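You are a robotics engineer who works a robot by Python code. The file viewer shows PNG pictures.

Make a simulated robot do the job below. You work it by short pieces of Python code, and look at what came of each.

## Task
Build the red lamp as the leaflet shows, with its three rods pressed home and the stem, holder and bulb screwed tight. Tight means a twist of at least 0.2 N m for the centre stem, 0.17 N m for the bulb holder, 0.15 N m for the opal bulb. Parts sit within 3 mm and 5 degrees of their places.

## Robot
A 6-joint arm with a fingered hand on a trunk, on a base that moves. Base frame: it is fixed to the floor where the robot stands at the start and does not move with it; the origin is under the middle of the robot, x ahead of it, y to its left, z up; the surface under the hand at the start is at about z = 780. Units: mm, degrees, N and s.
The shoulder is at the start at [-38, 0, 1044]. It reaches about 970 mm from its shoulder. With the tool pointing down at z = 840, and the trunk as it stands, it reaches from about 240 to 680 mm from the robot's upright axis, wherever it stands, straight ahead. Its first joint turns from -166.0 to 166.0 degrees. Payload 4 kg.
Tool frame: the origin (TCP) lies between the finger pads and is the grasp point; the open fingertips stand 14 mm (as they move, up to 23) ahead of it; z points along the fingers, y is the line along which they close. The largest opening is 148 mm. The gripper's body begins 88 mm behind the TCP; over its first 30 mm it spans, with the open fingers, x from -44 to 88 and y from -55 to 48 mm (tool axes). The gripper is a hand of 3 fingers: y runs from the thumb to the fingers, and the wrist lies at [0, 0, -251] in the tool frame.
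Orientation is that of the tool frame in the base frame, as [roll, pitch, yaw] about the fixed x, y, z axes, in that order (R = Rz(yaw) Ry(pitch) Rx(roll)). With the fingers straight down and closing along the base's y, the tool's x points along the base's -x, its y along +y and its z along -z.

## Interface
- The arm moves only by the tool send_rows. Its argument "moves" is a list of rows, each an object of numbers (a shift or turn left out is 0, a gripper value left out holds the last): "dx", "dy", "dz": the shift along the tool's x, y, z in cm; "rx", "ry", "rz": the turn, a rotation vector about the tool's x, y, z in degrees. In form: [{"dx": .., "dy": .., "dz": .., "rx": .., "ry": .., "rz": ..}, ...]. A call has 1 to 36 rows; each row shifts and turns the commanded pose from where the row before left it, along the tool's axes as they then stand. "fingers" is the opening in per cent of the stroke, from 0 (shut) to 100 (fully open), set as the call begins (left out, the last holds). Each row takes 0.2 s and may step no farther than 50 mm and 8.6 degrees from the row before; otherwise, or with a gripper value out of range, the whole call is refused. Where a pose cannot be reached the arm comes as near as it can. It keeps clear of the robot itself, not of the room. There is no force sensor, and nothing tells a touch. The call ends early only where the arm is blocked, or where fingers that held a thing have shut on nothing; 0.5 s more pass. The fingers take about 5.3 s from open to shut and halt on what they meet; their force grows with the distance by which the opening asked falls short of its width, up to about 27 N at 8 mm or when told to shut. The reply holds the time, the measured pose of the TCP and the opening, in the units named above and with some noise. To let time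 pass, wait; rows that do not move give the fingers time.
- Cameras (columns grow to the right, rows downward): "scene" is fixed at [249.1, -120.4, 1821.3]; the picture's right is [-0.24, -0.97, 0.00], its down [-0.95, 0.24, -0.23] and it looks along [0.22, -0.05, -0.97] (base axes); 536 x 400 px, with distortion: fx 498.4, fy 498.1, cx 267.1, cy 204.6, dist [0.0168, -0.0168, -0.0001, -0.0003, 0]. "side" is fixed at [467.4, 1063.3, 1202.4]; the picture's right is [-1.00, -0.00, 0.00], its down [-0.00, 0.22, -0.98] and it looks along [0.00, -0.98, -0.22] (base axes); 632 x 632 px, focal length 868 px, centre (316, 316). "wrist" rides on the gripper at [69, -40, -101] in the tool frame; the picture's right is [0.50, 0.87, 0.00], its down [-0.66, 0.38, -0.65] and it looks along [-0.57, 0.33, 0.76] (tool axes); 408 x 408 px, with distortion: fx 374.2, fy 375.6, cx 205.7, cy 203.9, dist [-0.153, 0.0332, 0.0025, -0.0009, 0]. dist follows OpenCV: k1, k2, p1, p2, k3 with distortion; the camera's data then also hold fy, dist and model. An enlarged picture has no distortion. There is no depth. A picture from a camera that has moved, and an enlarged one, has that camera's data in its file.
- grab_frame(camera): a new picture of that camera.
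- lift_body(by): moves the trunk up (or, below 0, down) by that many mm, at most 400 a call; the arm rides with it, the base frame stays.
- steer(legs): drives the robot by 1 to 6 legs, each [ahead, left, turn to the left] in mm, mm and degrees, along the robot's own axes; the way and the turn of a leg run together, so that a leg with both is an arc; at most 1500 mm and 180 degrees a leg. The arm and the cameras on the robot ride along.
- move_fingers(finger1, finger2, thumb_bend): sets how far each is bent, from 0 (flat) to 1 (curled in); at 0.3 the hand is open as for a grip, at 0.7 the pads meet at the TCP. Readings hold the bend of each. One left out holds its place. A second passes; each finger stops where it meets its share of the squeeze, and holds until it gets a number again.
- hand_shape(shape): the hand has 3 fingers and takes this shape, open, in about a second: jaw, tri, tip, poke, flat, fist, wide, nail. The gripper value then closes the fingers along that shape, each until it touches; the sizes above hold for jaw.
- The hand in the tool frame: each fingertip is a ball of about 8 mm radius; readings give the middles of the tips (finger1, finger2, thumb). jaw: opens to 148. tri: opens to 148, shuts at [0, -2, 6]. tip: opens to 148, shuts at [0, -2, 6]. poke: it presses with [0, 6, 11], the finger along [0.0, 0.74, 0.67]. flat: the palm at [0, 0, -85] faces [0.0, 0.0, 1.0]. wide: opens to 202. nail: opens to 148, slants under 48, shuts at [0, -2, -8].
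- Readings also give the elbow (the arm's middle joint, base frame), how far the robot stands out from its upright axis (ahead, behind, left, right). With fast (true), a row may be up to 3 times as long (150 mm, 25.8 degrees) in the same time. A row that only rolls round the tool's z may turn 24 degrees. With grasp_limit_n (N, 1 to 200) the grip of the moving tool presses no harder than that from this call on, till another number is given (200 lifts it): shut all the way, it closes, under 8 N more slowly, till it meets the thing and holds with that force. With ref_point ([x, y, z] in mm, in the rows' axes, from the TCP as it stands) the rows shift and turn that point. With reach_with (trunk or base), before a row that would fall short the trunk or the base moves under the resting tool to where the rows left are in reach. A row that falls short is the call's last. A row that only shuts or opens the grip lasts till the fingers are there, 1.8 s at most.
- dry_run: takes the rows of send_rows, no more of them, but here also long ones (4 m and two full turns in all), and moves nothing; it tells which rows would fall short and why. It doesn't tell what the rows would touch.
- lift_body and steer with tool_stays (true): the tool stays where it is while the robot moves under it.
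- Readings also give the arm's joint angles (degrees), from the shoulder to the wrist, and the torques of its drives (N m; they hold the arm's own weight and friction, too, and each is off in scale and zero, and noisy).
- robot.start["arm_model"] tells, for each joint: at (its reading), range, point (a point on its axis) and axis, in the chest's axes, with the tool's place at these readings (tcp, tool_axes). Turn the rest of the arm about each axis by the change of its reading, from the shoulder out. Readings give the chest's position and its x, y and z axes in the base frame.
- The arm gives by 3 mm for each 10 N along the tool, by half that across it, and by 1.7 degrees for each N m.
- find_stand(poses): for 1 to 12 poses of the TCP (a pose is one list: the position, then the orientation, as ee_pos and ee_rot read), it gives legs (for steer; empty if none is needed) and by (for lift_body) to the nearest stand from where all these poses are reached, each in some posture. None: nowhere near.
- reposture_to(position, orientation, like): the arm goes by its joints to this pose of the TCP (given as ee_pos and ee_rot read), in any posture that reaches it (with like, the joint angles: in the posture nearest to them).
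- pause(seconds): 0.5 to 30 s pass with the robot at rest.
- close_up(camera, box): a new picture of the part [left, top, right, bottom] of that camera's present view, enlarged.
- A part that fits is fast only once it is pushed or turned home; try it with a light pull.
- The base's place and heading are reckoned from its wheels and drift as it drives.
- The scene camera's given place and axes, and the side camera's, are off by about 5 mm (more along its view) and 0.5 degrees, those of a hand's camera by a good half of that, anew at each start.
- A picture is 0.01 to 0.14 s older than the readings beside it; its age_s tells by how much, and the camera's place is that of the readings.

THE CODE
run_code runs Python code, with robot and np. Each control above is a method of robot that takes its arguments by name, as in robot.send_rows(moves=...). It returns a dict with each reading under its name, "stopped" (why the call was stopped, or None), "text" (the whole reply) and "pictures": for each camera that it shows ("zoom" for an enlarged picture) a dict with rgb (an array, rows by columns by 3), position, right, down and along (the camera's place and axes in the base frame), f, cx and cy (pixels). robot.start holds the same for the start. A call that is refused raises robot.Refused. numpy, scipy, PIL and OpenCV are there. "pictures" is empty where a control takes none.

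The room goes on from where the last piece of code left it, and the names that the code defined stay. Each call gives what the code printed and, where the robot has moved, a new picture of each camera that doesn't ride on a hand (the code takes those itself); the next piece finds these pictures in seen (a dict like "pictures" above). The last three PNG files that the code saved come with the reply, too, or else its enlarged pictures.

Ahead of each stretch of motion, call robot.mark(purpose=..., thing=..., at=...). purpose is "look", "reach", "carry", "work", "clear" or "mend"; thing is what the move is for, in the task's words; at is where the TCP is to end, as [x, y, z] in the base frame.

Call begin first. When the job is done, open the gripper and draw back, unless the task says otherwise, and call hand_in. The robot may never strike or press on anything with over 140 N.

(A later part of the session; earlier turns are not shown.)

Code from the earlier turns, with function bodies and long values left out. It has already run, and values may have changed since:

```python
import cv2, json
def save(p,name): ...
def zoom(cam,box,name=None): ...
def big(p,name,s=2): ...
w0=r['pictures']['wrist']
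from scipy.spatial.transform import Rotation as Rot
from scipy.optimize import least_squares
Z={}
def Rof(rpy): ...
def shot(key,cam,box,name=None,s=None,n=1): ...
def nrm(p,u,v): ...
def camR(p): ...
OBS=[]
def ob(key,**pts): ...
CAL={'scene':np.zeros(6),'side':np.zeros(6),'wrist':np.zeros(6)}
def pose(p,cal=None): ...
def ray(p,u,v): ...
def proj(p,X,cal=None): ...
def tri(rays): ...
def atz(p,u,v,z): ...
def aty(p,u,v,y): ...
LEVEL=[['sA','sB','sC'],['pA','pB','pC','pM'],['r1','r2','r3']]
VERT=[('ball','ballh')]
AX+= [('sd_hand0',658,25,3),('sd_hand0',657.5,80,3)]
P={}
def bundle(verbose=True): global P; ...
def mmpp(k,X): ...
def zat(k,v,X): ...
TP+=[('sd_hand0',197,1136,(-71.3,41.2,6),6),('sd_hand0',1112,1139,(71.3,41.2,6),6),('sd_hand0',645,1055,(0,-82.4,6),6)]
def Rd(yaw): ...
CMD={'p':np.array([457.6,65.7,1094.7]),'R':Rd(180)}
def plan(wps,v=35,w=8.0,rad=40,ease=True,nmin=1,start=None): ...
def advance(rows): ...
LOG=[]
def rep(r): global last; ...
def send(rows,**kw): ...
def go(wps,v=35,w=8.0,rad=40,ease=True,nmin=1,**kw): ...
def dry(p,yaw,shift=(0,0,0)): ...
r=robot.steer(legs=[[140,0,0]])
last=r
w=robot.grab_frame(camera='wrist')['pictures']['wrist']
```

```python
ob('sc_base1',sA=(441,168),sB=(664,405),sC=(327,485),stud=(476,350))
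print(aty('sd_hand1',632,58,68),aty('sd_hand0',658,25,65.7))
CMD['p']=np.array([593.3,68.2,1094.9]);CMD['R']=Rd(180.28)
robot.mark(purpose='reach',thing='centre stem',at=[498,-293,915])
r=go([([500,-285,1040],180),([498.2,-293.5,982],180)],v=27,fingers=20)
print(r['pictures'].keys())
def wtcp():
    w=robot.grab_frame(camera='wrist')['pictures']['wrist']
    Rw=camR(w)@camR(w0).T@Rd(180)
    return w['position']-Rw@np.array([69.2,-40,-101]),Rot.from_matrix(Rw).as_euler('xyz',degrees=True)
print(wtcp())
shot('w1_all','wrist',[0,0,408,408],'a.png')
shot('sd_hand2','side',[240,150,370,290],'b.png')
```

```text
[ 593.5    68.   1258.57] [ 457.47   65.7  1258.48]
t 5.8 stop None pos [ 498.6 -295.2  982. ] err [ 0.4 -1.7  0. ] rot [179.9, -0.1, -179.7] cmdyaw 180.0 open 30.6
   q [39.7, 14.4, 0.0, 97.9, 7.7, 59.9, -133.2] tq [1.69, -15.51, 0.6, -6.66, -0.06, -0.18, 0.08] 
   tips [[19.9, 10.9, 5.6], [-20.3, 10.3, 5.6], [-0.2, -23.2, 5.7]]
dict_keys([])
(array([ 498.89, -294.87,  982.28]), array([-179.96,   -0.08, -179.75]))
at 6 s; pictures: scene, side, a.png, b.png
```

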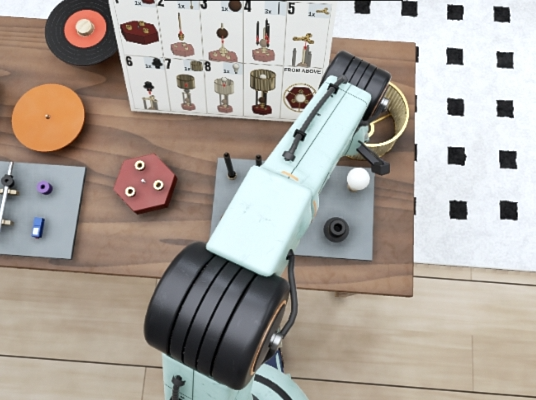

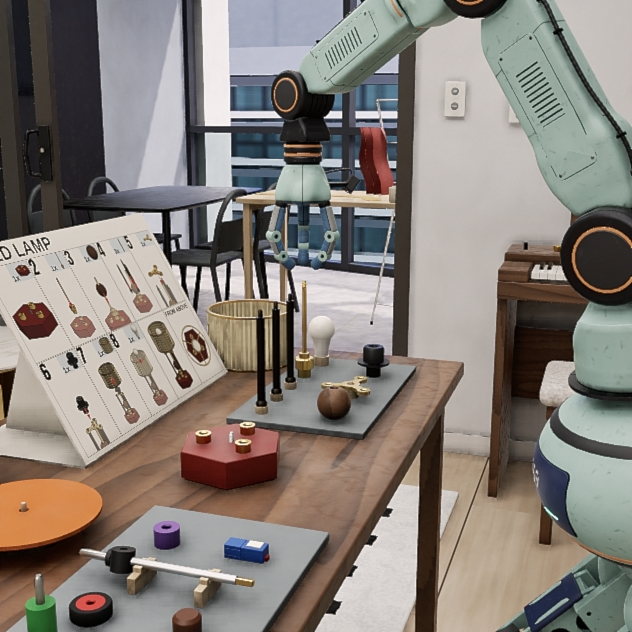

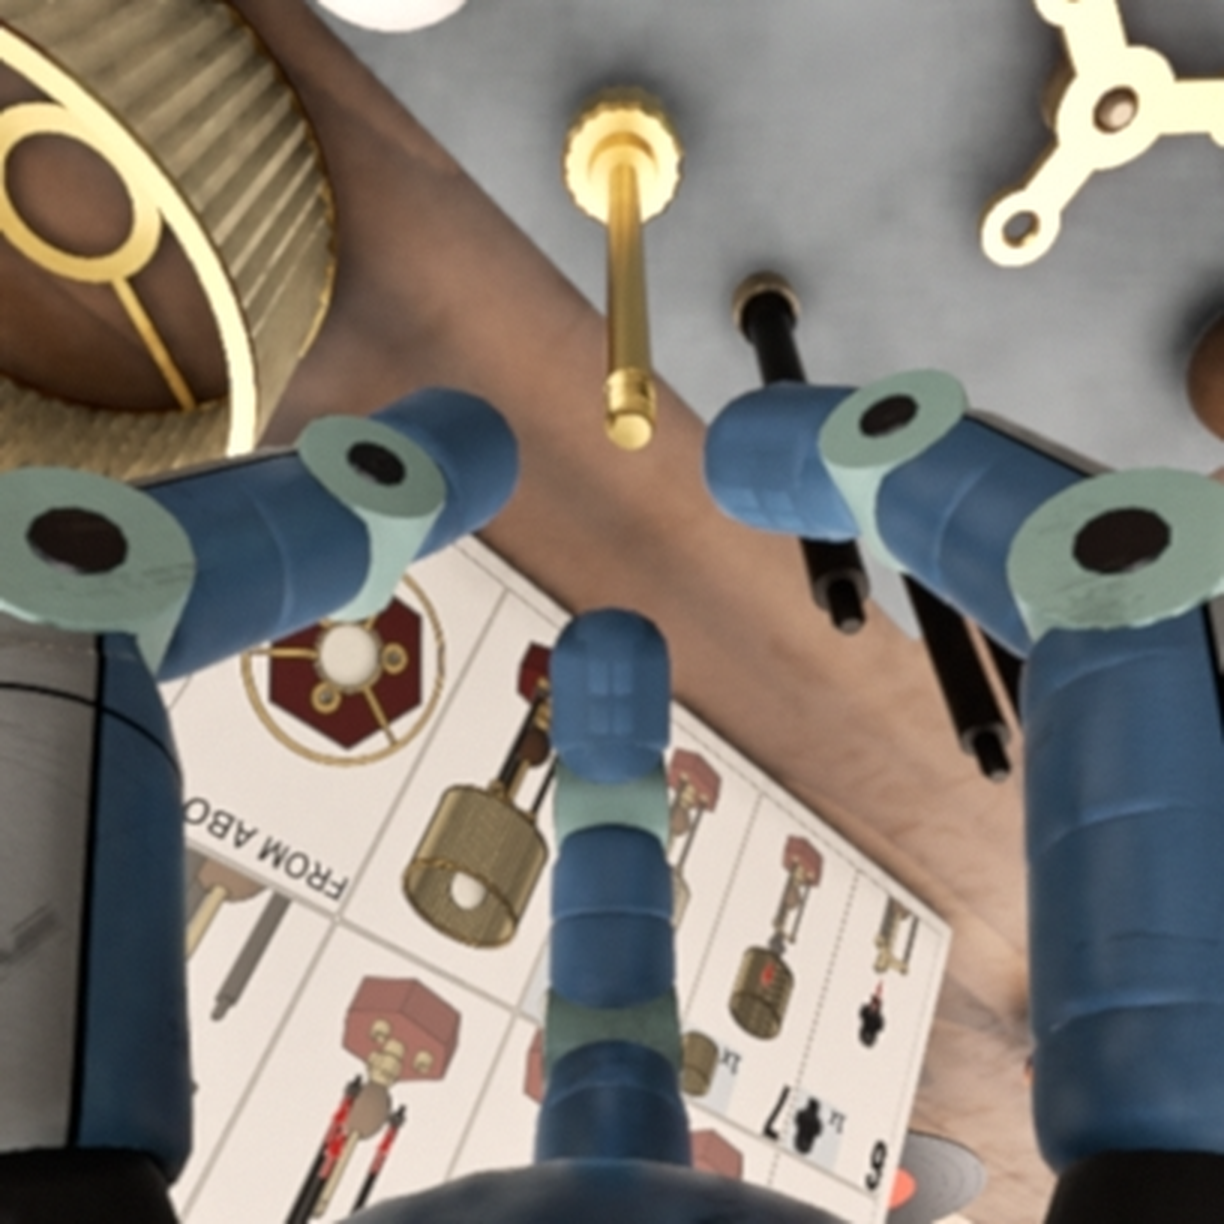

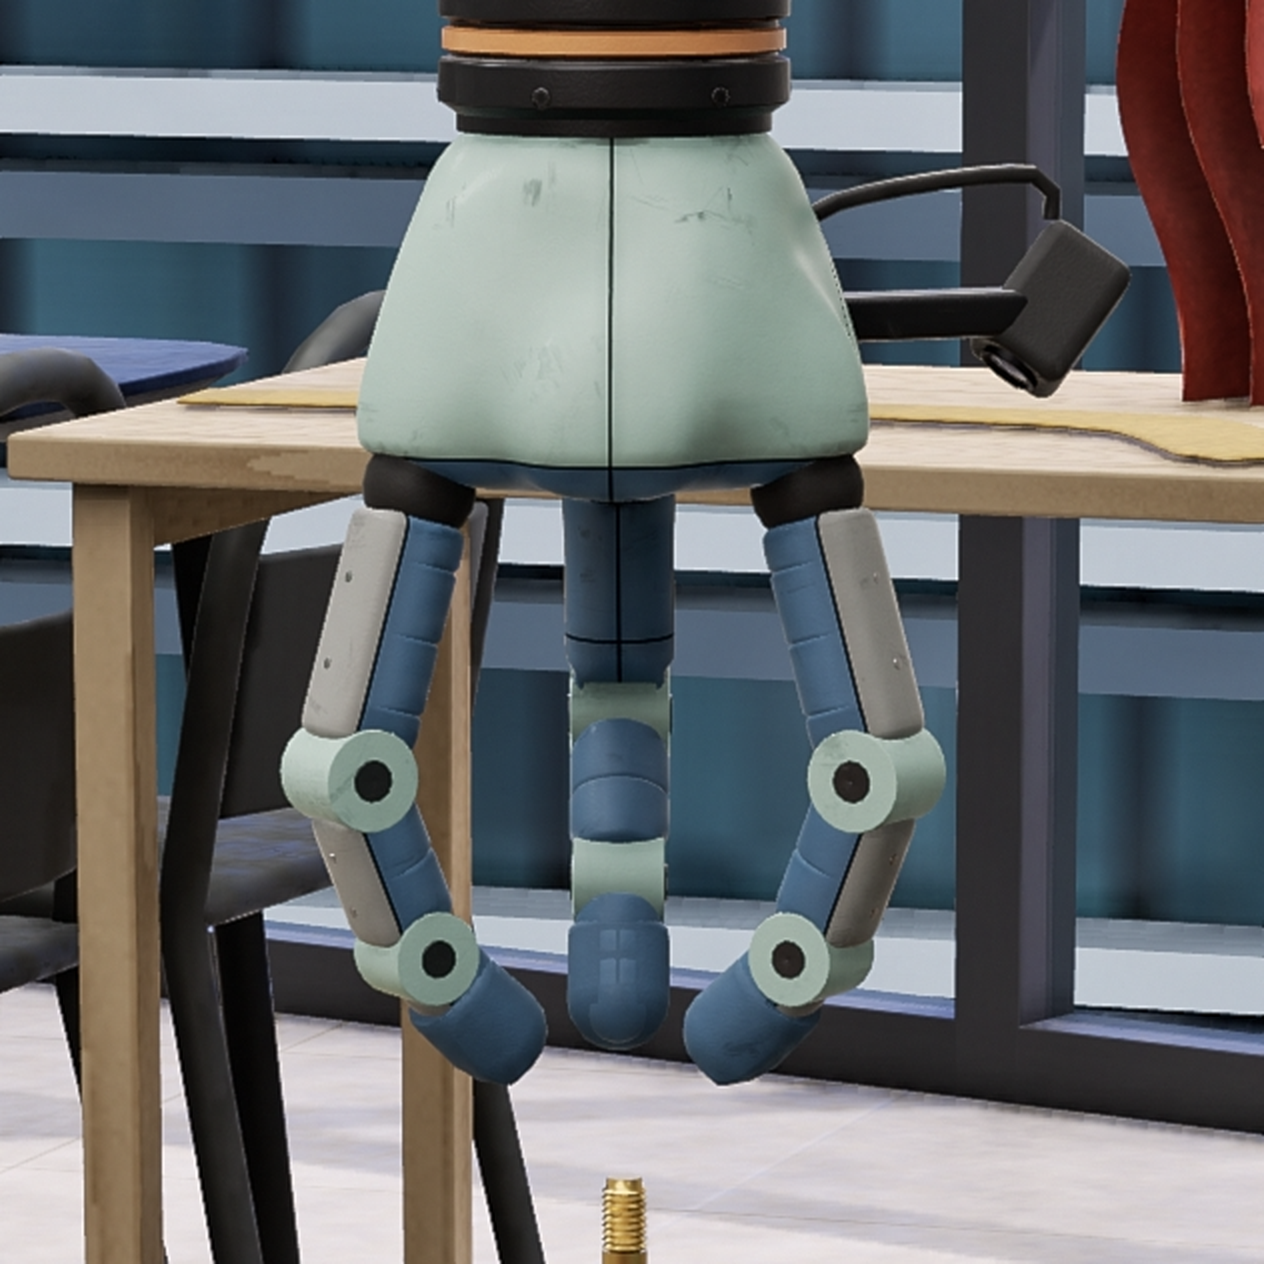

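```python
R_tc=Rd(180).T@camR(w0); t_tc=np.array([69.2,-40,-101])
ST={}   # station -> dict(p,R, corr)
def station(name):
    p,e=wtcp(); R=Rot.from_matrix([Rof(e),Rof(last['ee_rot'])]).mean().as_matrix()
    ST[name]={'p':(p+np.array(last['ee_pos']))/2,'R':R,'c':np.zeros(6),'cmd':CMD['p'].copy(),'cmdR':CMD['R'].copy()}
    global CUR; CUR=name
    print('station',name,ST[name]['p'],'-cmd',ST[name]['p']-CMD['p'],Rot.from_matrix(R).as_euler('xyz',degrees=True))
ST['s0']={'p':np.array([457.65,65.4,1094.7]),'R':Rd(179.97),'c':np.zeros(6),'sig':1.0}
ST['s1']={'p':np.array([592.8,68.5,1094.6]),'R':Rof([180,-.03,180.29]),'c':np.zeros(6)}
station('s2')
for k,s in dict(w0_base='s0',sd_hand0='s0',sd_hand1='s1',w1_all='s2',sd_hand2='s2').items(): Z[k]['st']=s
_shot=shot
def shot(key,cam,box,name=None,s=None,n=1):
    p=_shot(key,cam,box,name,s,n); p['st']=CUR; return p
def tool(st,cal=None):
    s=ST[st]; c=cal[st] if cal and st in cal else s['c']
    return s['p']+c[:3], Rot.from_rotvec(np.radians(c[3:])).as_matrix()@s['R']
def pose(p,cal=None):
    c=(cal or CAL)[p['cam']]
    if p['cam']=='wrist':
        t,Rt=tool(p['st'],cal); R=Rt@R_tc; o=t+Rt@t_tc
    else:
        if 'R0' not in p: p['R0']=camR(p)
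        R=p['R0']; o=np.array(p['position'],float)
    return o+R@c[:3], R@Rot.from_rotvec(np.radians(c[3:])).as_matrix()
def bundle(verbose=True):
    global P
    cnt={}
    for o in OBS: cnt.setdefault(o[1],set()).add(Z[o[0]]['st'] if Z[o[0]]['cam']=='wrist' else Z[o[0]]['cam'])
    names=sorted(n for n in cnt if len(cnt[n])>1)
    X0=[P[n] if n in P else tri([ray(o[0],o[2],o[3]) for o in OBS if o[1]==n])[0] for n in names]
    sts=sorted(set([Z[o[0]]['st'] for o in OBS if Z[o[0]]['cam']=='wrist']+[Z[o[0]]['st'] for o in AX+TP]))
    cams=['scene','side','wrist']+sts; m=6*len(cams)
    def unpack(x): return {c:x[6*i:6*i+6] for i,c in enumerate(cams)},{n:x[m+3*i:m+3+3*i] for i,n in enumerate(names)}
    def res(x,show=False):
        cal,Q=unpack(x); r=[]
        r+=list(cal['scene']/[4,4,7,.4,.4,.4])+list(cal['side']/[4,4,7,.4,.4,.4])+list(cal['wrist']/[2,2,3,.25,.25,.25])
        for s in sts: r+=list(cal[s]/([ST[s].get('sig',.4)]*3+[.06]*3))
        for k,n,u,v,s in OBS:
            if n in Q:
                e=proj(Z[k],Q[n],cal)-[u,v]; r+=list(e/s)
                if show and np.abs(e/s).max()>2: print('  res',k,n,e)
        for k,u,v,s in AX:
            p=Z[k];t0,R=tool(p['st'],cal);a,b=proj(p,[t0,t0-(60 if p['cam']=='wrist' else 200)*R[:,2]],cal)
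            t=(b-a)/np.linalg.norm(b-a); e=t[0]*(v-a[1])-t[1]*(u-a[0]); r.append(e/s)
            if show and abs(e/s)>1.5: print('  ax',k,round(e,1))
        for k,u,v,xt,s in TP:
            p=Z[k];t0,R=tool(p['st'],cal);e=proj(p,t0+R@np.array(xt),cal)-[u,v]; r+=list(e/s)
            if show and np.abs(e/s).max()>1: print('  tp',k,e)
        for g in LEVEL:
            zz=np.array([Q[n][2] for n in g if n in Q]); r+=list((zz-zz.mean())/.1)
        for a,b in VERT: r+=list((Q[a][:2]-Q[b][:2])/.2)
        r+=list(((Q['sA']+Q['sB']+Q['sC'])[:2]/3-Q['stud'][:2])/.1)
        return np.array(r)
    s=least_squares(res,np.concatenate([CAL[c] if c in CAL else ST[c]['c'] for c in cams]+X0),loss='soft_l1',f_scale=2,x_scale='jac',max_nfev=15)
    cal,Q=unpack(s.x); P.update(Q)
    for c in cal:
        if c in CAL: CAL[c]=cal[c]
        else: ST[c]['c']=cal[c]
    res(s.x,True); print('cost',s.cost); [print(' ',c,cal[c]) for c in cal]
    if verbose:
        for n in Q: print(n,P[n])
def tips(r,z=5.8): return dict(f1=(r*.866,r*.5,z),f2=(-r*.866,r*.5,z),th=(0,-r,z))
T=tips(23.1)
TP+=[('w1_all',449,458,T['th'],3),('w1_all',774,456,T['f1'],3),('w1_all',610.5,667,T['f2'],3),
     ('sd_hand2',498,1034,T['f2'],3),('sd_hand2',733,1035,T['f1'],3),('sd_hand2',618,1000,T['th'],3)]
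AX+=[('sd_hand1',632,58,2),('sd_hand2',614,40,2)]
ob('w1_all',stem=(630,428),r3=(850,626),r2=(997,773),pA=(1020,228),pM=(1116,108),knurl=(622,164),ring=(71,192,3))
ob('sc_stem',knurl=(297,430,2));ob('sd_parts',knurl=(516,652,3));ob('sc_shade',ring=(480,456))
ob('sd_hand2',stem=(624.5,1180))
VERT.append(('stem','knurl'))
bundle()
print(tool('s2')[0],P['stem']-tool('s2')[0])
```

```text
station s2 [ 498.74 -295.04  982.14] -cmd [ 0.54 -1.54  0.14] [ 179.97   -0.09 -179.72]
  tp w1_all [4.06 0.86]
  tp w1_all [-5.49  2.41]
  tp w1_all [ 1.23 -9.28]
cost 16.684874427238277
  scene [ 3.83  0.01  3.14 -0.3  -0.31 -0.04]
  side [-2.71  0.78  4.02 -0.2  -0.09 -0.06]
  wrist [ 0.49  1.69 -3.14 -0.14  0.18  0.13]
  s0 [-0.56 -0.79 -0.14 -0.01  0.01 -0.  ]
  s1 [ 0.07  0.01 -0.   -0.    0.    0.  ]
  s2 [-0.    0.16  0.04  0.03 -0.03  0.  ]
ball [452.14 -93.88 812.4 ]
ballh [452.14 -93.87 834.73]
bulb [ 469.23 -362.01  852.9 ]
hold [ 385.29 -297.52  840.72]
knurl [ 497.39 -292.43  821.89]
pA [ 459.84 -189.19  810.35]
pB [ 409.77 -220.27  810.36]
pC [ 407.88 -161.29  810.32]
pM [ 425.84 -190.2   810.35]
r1 [ 554.86 -116.88  940.18]
r2 [ 536.3  -173.98  940.15]
r3 [ 517.68 -230.71  940.2 ]
ring [ 595.55 -421.94  780.98]
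sA [613.11  63.8  826.77]
sB [562.05  34.36 826.78]
sC [562.08  93.27 826.77]
stem [ 497.46 -292.35  948.69]
stud [579.09  63.81 827.81]
[ 498.74 -294.88  982.18] [ -1.28   2.53 -33.49]
at 6 s; pictures: none, as the robot has not moved
```

```python
tg=CMD['p']+[-1.3,2.5,0]
r=go([([tg[0],tg[1],962],None),([tg[0],tg[1],905],None)],v=20,rad=10)
station('s3')
shot('w3_all','wrist',[0,0,408,408],'a.png')
shot('sd_hand3','side',[250,270,360,380],'b.png')
shot('w3_z','wrist',[135,100,275,240],'c.png')
```

```text
t 7.7 stop None pos [ 495.4 -288.9  903.6] err [-1.5  2.1 -1.4] rot [180.0, -0.1, -179.7] cmdyaw 180.0 open 30.7
   q [38.3, 19.7, 0.0, 103.8, 8.6, 48.6, -133.6] tq [1.46, -15.8, -0.16, -6.74, -0.06, 0.03, 0.07] 
   tips [[19.9, 10.9, 5.6], [-20.3, 10.3, 5.6], [-0.2, -23.2, 5.7]]
station s3 [ 496.39 -289.58  903.62] -cmd [-0.51  1.42 -1.38] [-179.99   -0.07 -179.73]
at 8 s; pictures: scene, side, a.png, b.png, c.png
```

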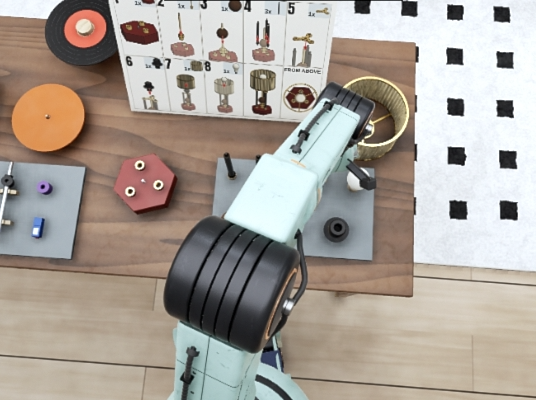

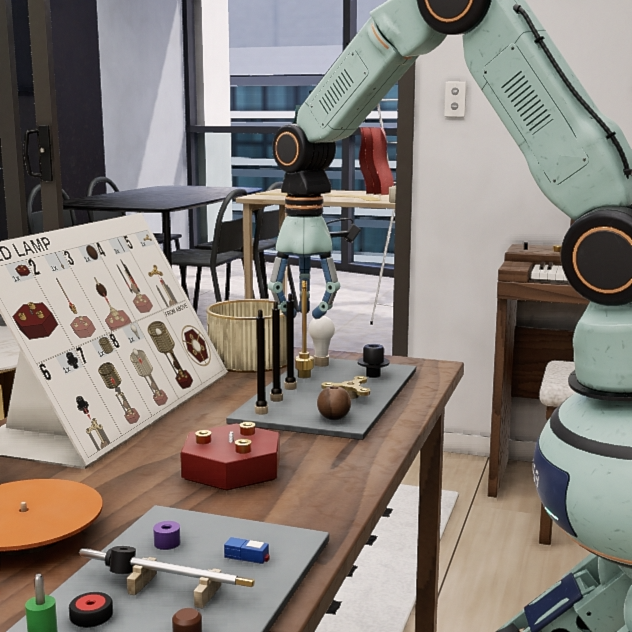

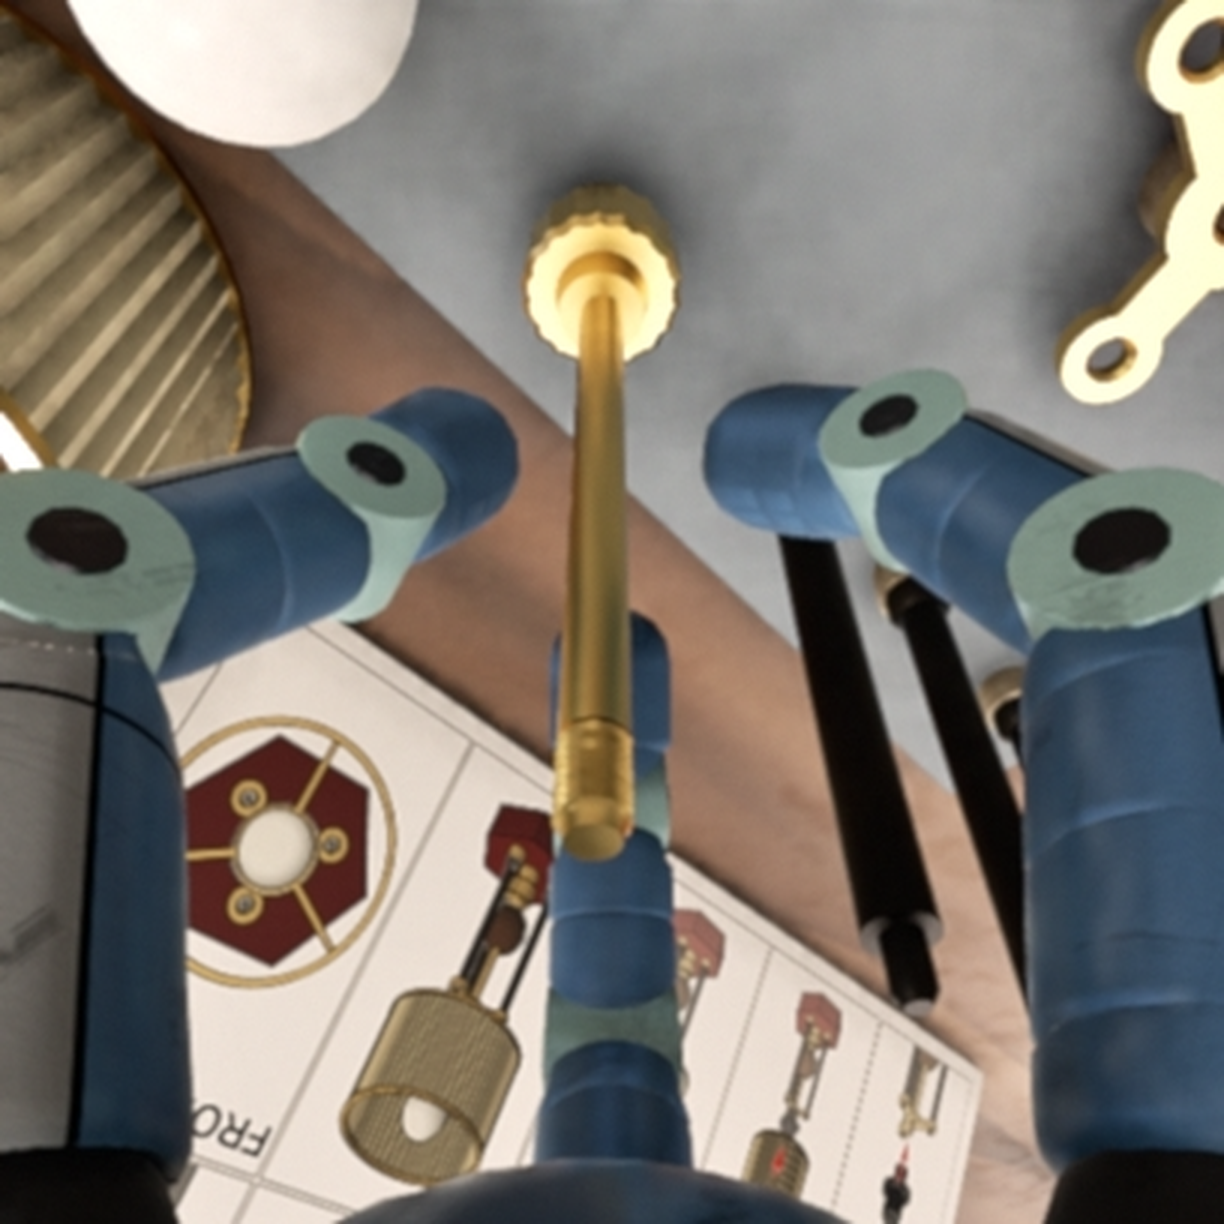

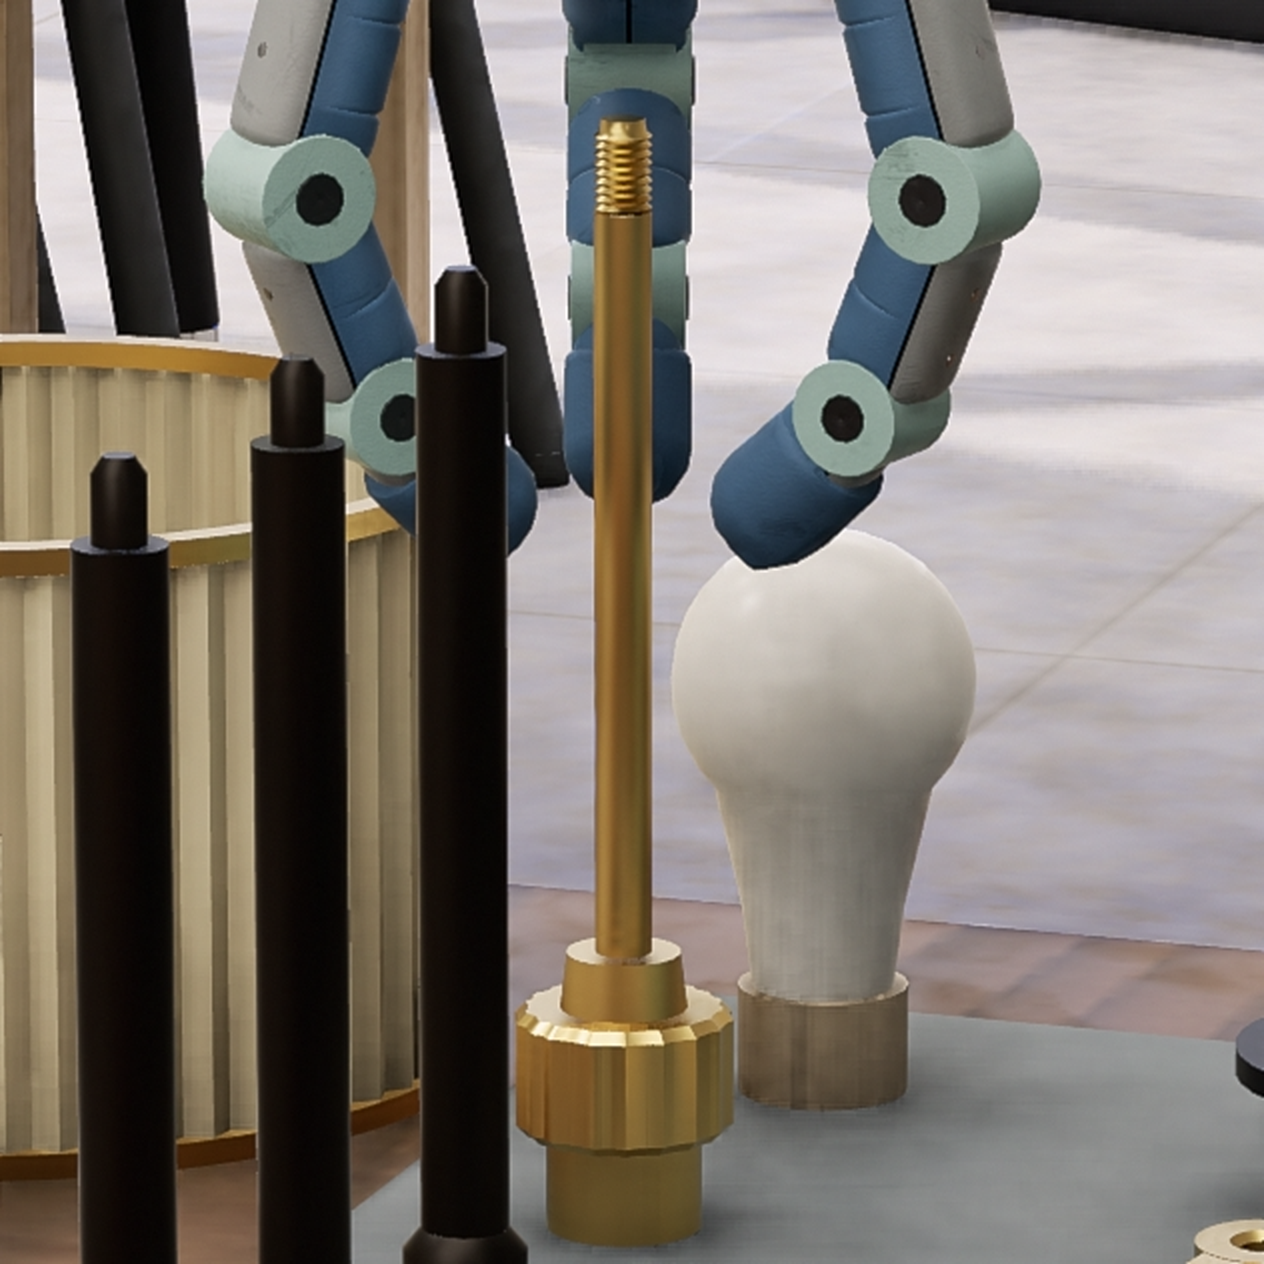

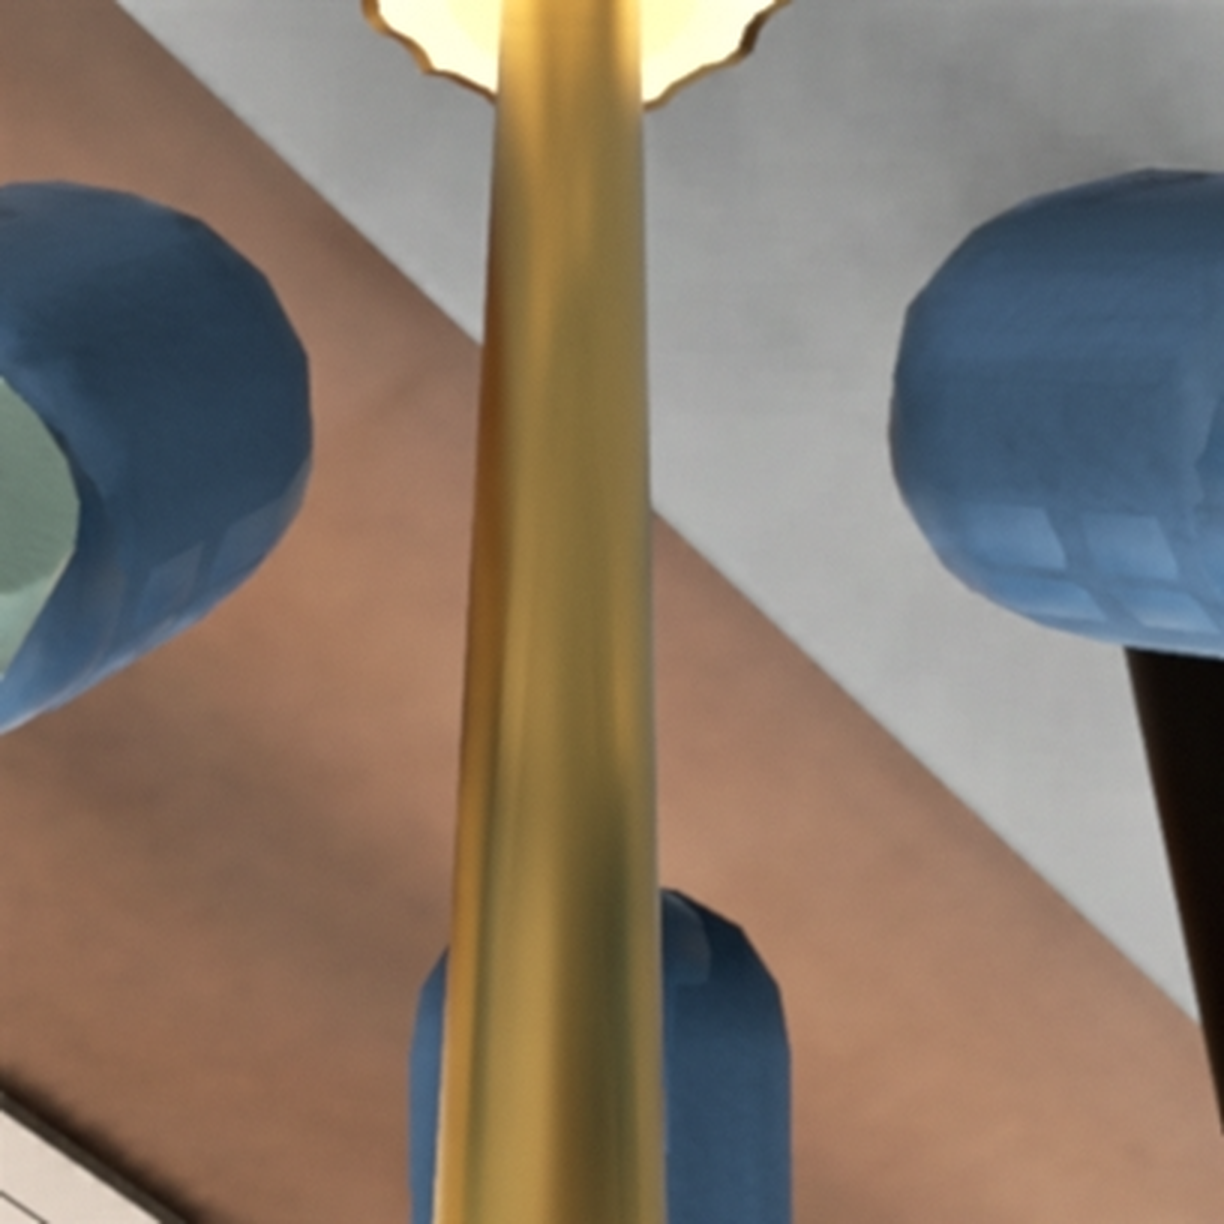

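```python
ob('w3_all',stem=(594,842),r3=(917,1008),pA=(1110,358),knurl=(603,290))
ob('sd_hand3',stem=(623.5,119),r1=(119,456),r2=(297,360),r3=(461,269),bulb=(824,680))
TP+=[('sd_hand3',773,506,T['f1'],3),('sd_hand3',475,505,T['f2'],3)]
bundle(False)
print(tool('s3')[0],P['stem'],P['stem']-tool('s3')[0])
d=robot.dry_run(moves=[{'dx':0.0}]); print(d)
def cmdpos():
    acc=[]
    for e in np.arange(-0.45,0.5,0.1):
        d=CMD['R'].T@np.array([e,e,e])/10
        r=robot.dry_run(moves=[dict(dx=float(d[0]),dy=float(d[1]),dz=float(d[2]))])
        t=np.array(json.loads(r['text'].split('(base frame):')[1].strip()))
        acc.append(t-e)
    t=np.mean(acc,0); return (t-np.array(last['fingertips'])@CMD['R'].T)
print(cmdpos(),CMD['p'])
print([ (l['chest position'],l['elbow']) for l in LOG])
```

```text
tp w1_all [4.49 0.65]
  tp w1_all [-5.37  2.13]
  tp w1_all [ 1.35 -9.81]
  tp sd_hand3 [-3.79 -1.34]
  tp sd_hand3 [ 3.29 -0.38]
cost 26.262033644772405
  scene [ 4.26 -0.1   3.51 -0.33 -0.36  0.01]
  side [-3.4   0.61  3.85 -0.2  -0.05 -0.06]
  wrist [ 0.25  1.62 -3.29 -0.2   0.26  0.15]
  s0 [-0.65 -0.97 -0.19 -0.02  0.02 -0.01]
  s1 [ 0.06  0.01 -0.   -0.    0.    0.  ]
  s2 [-0.32  0.51 -0.01  0.01 -0.03 -0.01]
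  s3 [ 0.34 -0.26  0.06  0.02 -0.02  0.01]
[ 496.73 -289.84  903.69] [ 496.94 -291.82  949.04] [ 0.22 -1.99 45.35]
{'stopped': None, 'text': 'every row is in reach\nfingertips at the last pose, as now bent (base frame): [[476.0, -280.0, 899.0], [516.0, -280.0, 899.0], [496.0, -314.0, 899.0]]', 'every row is in reach': '', 'fingertips at the last pose, as now bent (base frame)': [[476.0, -280.0, 899.0], [516.0, -280.0, 899.0], [496.0, -314.0, 899.0]], 'pictures': {}}
[[ 495.7 -291.1  904.5]
 [ 495.5 -290.5  904.5]
 [ 495.5 -291.   904.6]] [ 496.9 -291.   905. ]
[([70.5, 0.9, 1049.5], [261.1, -83.3, 1375.8]), ([70.4, 0.9, 1049.5], [289.3, -100.2, 1350.6])]
at 8 s; pictures: scene, side
```

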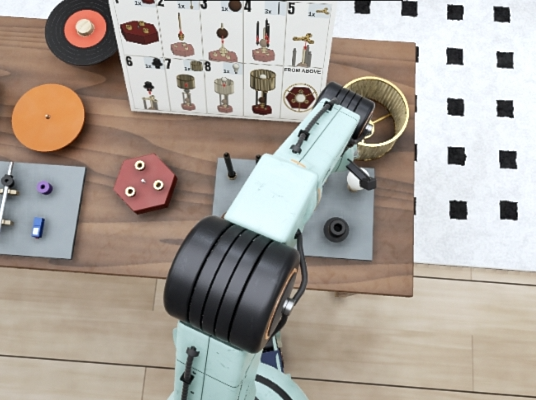

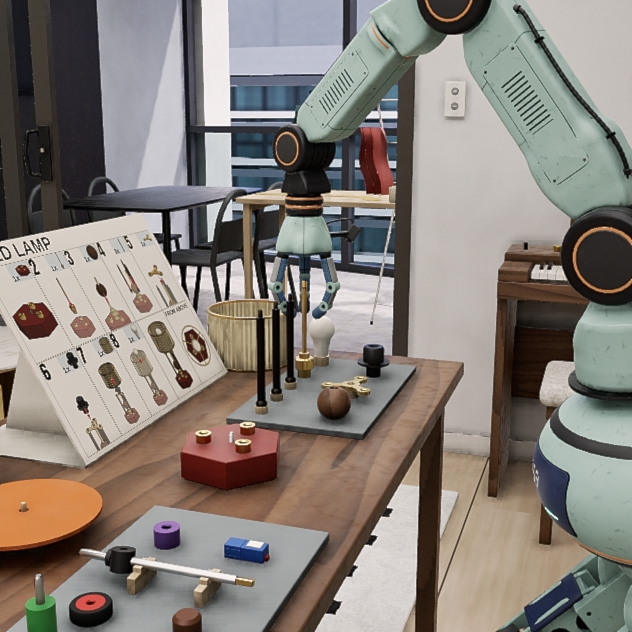

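```python
def nudge(d,yaw=None,n=1,**kw): return go([(CMD['p']+np.array(d,float),yaw)],ease=False,nmin=n,**kw)
r=nudge([0.1,-1.9,0],n=2,fingers=11)
station('s4')
shot('sd_hand4','side',[250,270,360,380],'b.png')
shot('w4_z','wrist',[135,100,275,240],'c.png')
print(cmdpos().mean(0),CMD['p'])
```

```text
t 9.2 stop None pos [ 495.8 -292.3  904.4] err [-1.2  0.6 -0.6] rot [180.0, -0.1, -179.7] cmdyaw 180.0 open 15.9
   q [38.6, 19.8, 0.0, 103.6, 8.6, 48.7, -133.8] tq [1.92, -16.53, -0.23, -6.64, -0.08, -0.04, 0.14] 
   tips [[8.1, 4.7, 2.6], [-8.9, 4.9, 3.4], [0.3, -10.7, 3.9]]
station s4 [ 496.29 -291.6   904.37] -cmd [-0.71  1.3  -0.63] [ 179.97   -0.05 -179.69]
[ 496.07 -292.87  904.87] [ 497.  -292.9  905. ]
at 9 s; pictures: scene, side, b.png, c.png
```

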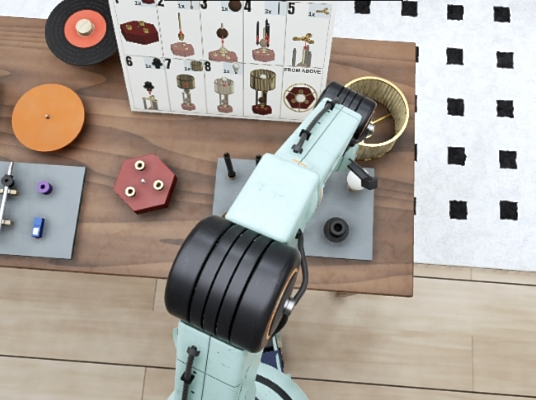

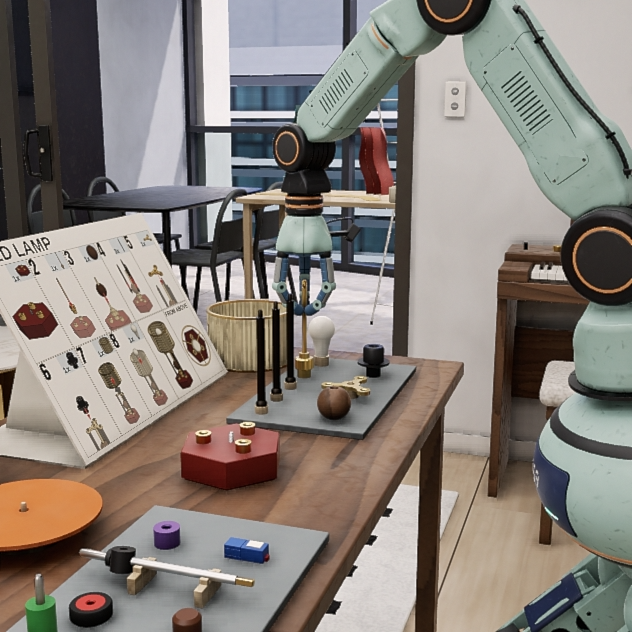

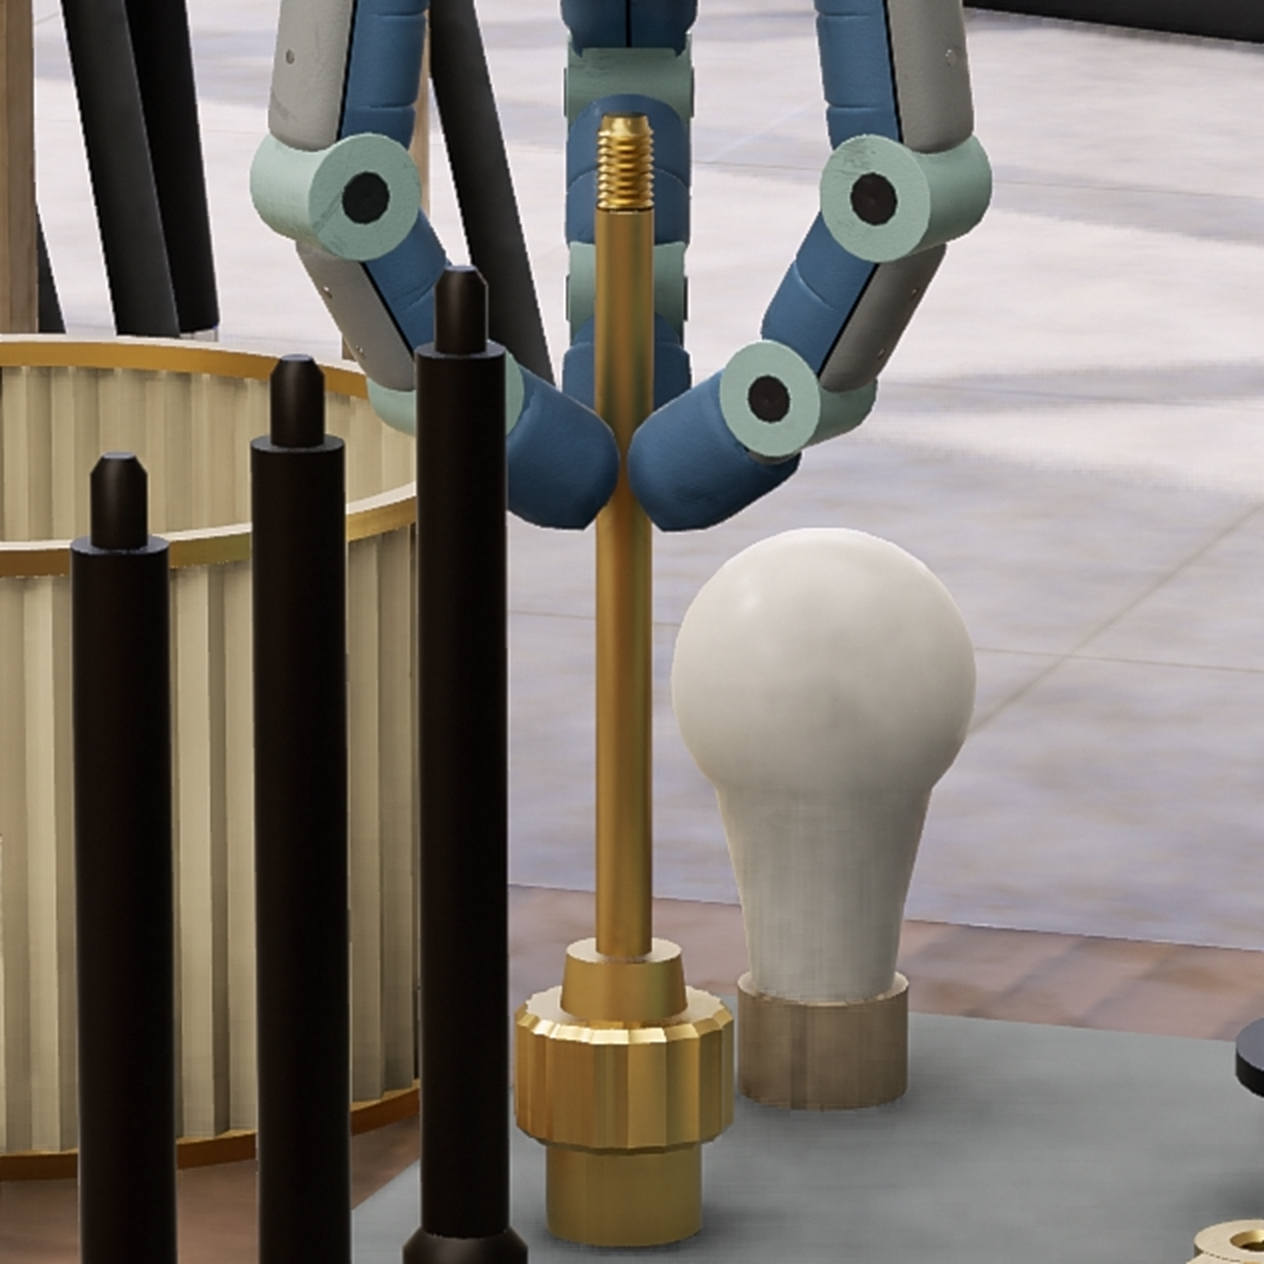

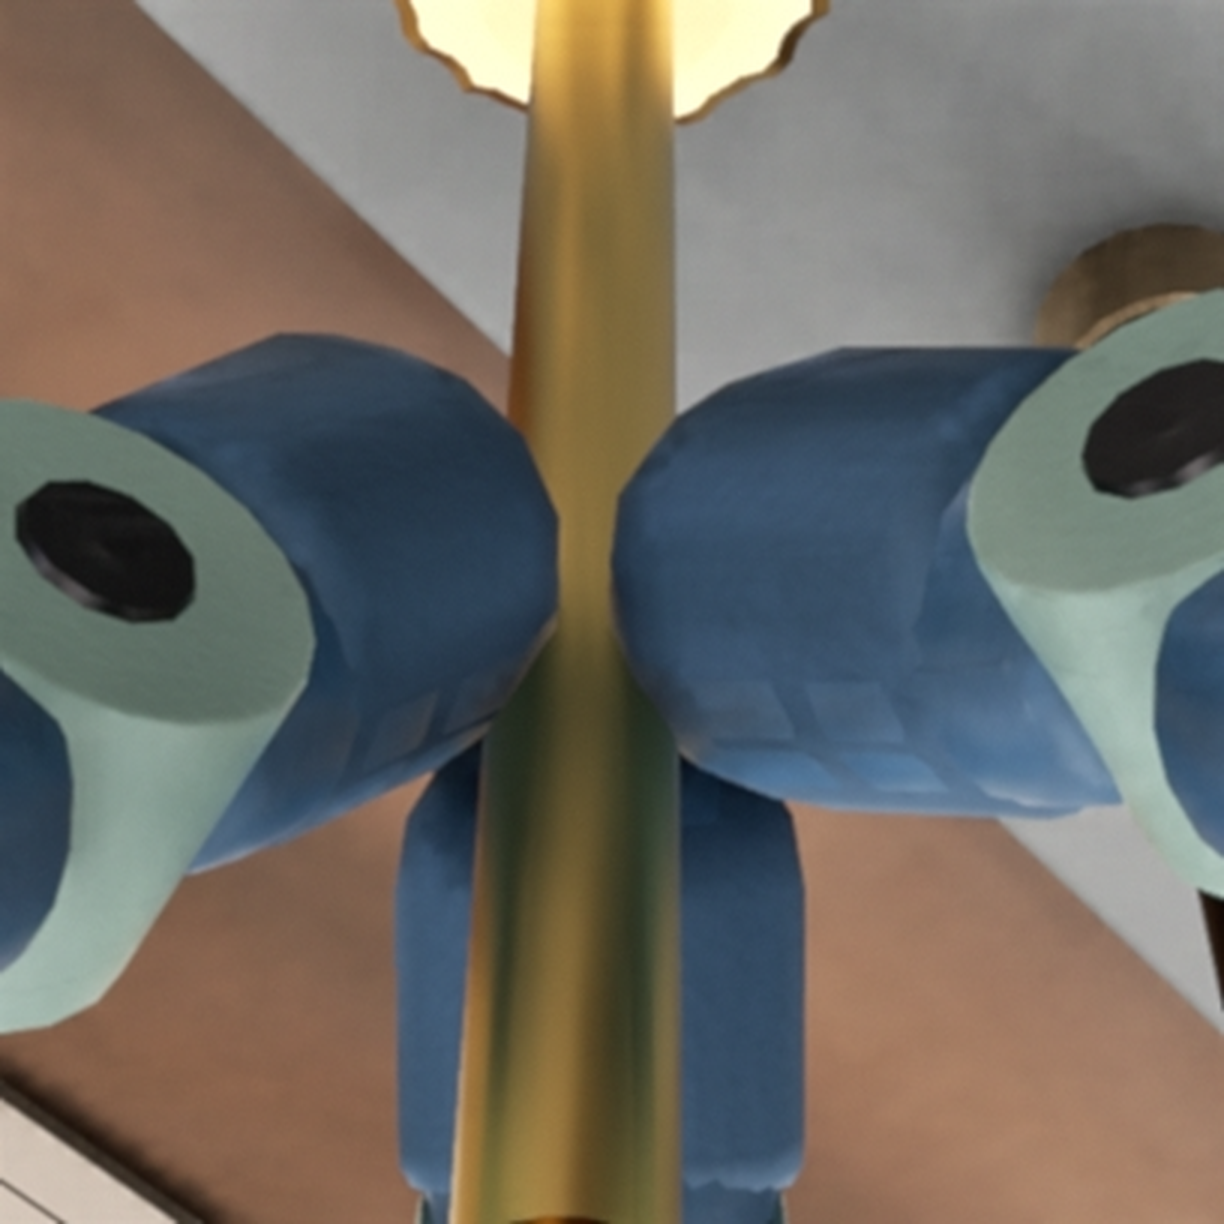

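```python
print(last['text'])
r=send([{'dx':0}],fingers=0); print(r['text'])
station('s5')
shot('sd_hand5','side',[250,270,360,380],'b.png')
shot('w5_all','wrist',[0,0,408,408],'c.png')
```

```text
time: 9.2
ee_pos: [495.8, -292.3, 904.4]
ee_rot: [180.0, -0.1, -179.7]
opening: 15.9
shape: jaw
bend: [0.7, 0.7, 0.66]
fingertips: [[8.1, 4.7, 2.6], [-8.9, 4.9, 3.4], [0.3, -10.7, 3.9]]
joint angles: [38.6, 19.8, 0.0, 103.6, 8.6, 48.7, -133.8]
joint torques: [1.92, -16.53, -0.23, -6.64, -0.08, -0.04, 0.14]
elbow: [287.4, -100.5, 1355.2]
joints allow a turn about the tool's z of: [300.0, -40.0]
trunk travel left (down, up): [-195.0, 122.0]
robot x, y, heading: [136.0, -0.4, -0.1]
stands out: [418.0, 310.0, 360.0, 354.0]
chest position: [70.5, 0.9, 1049.5]
chest axes: [[0.9835, 0.0046, -0.1807], [-0.0047, 1.0, 0.0], [0.1807, 0.0009, 0.9835]]
t 10.6 stop None pos [ 494.9 -293.6  904.9] err [-2.1 -0.7 -0.1] rot [180.0, -0.1, -179.7] cmdyaw 180.0 open 15.1
   q [38.6, 19.7, 0.0, 103.8, 8.6, 48.6, -133.9] tq [2.61, -16.6, 0.33, -6.74, 0.04, -0.09, -0.01] 
   tips [[7.2, 4.0, 2.0], [-7.0, 3.3, 2.3], [-0.1, -9.7, 3.8]]
time: 10.6
ee_pos: [494.9, -293.6, 904.9]
ee_rot: [180.0, -0.1, -179.7]
opening: 15.1
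shape: jaw
bend: [0.71, 0.71, 0.67]
fingertips: [[7.2, 4.0, 2.0], [-7.0, 3.3, 2.3], [-0.1, -9.7, 3.8]]
joint angles: [38.6, 19.7, 0.0, 103.8, 8.6, 48.6, -133.9]
joint torques: [2.61, -16.6, 0.33, -6.74, 0.04, -0.09, -0.01]
elbow: [288.9, -100.1, 1353.6]
joints allow a turn about the tool's z of: [300.0, -40.0]
trunk travel left (down, up): [-195.0, 122.0]
robot x, y, heading: [136.0, -0.4, -0.1]
stands out: [417.0, 310.0, 360.0, 354.0]
chest position: [70.5, 0.9, 1049.5]
chest axes: [[0.9835, 0.0047, -0.1807], [-0.0047, 1.0, 0.0], [0.1807, 0.0008, 0.9835]]
station s5 [ 495.42 -292.65  904.46] -cmd [-1.58  0.25 -0.54] [ 179.94   -0.07 -179.73]
at 11 s; pictures: scene, side, b.png, c.png
```

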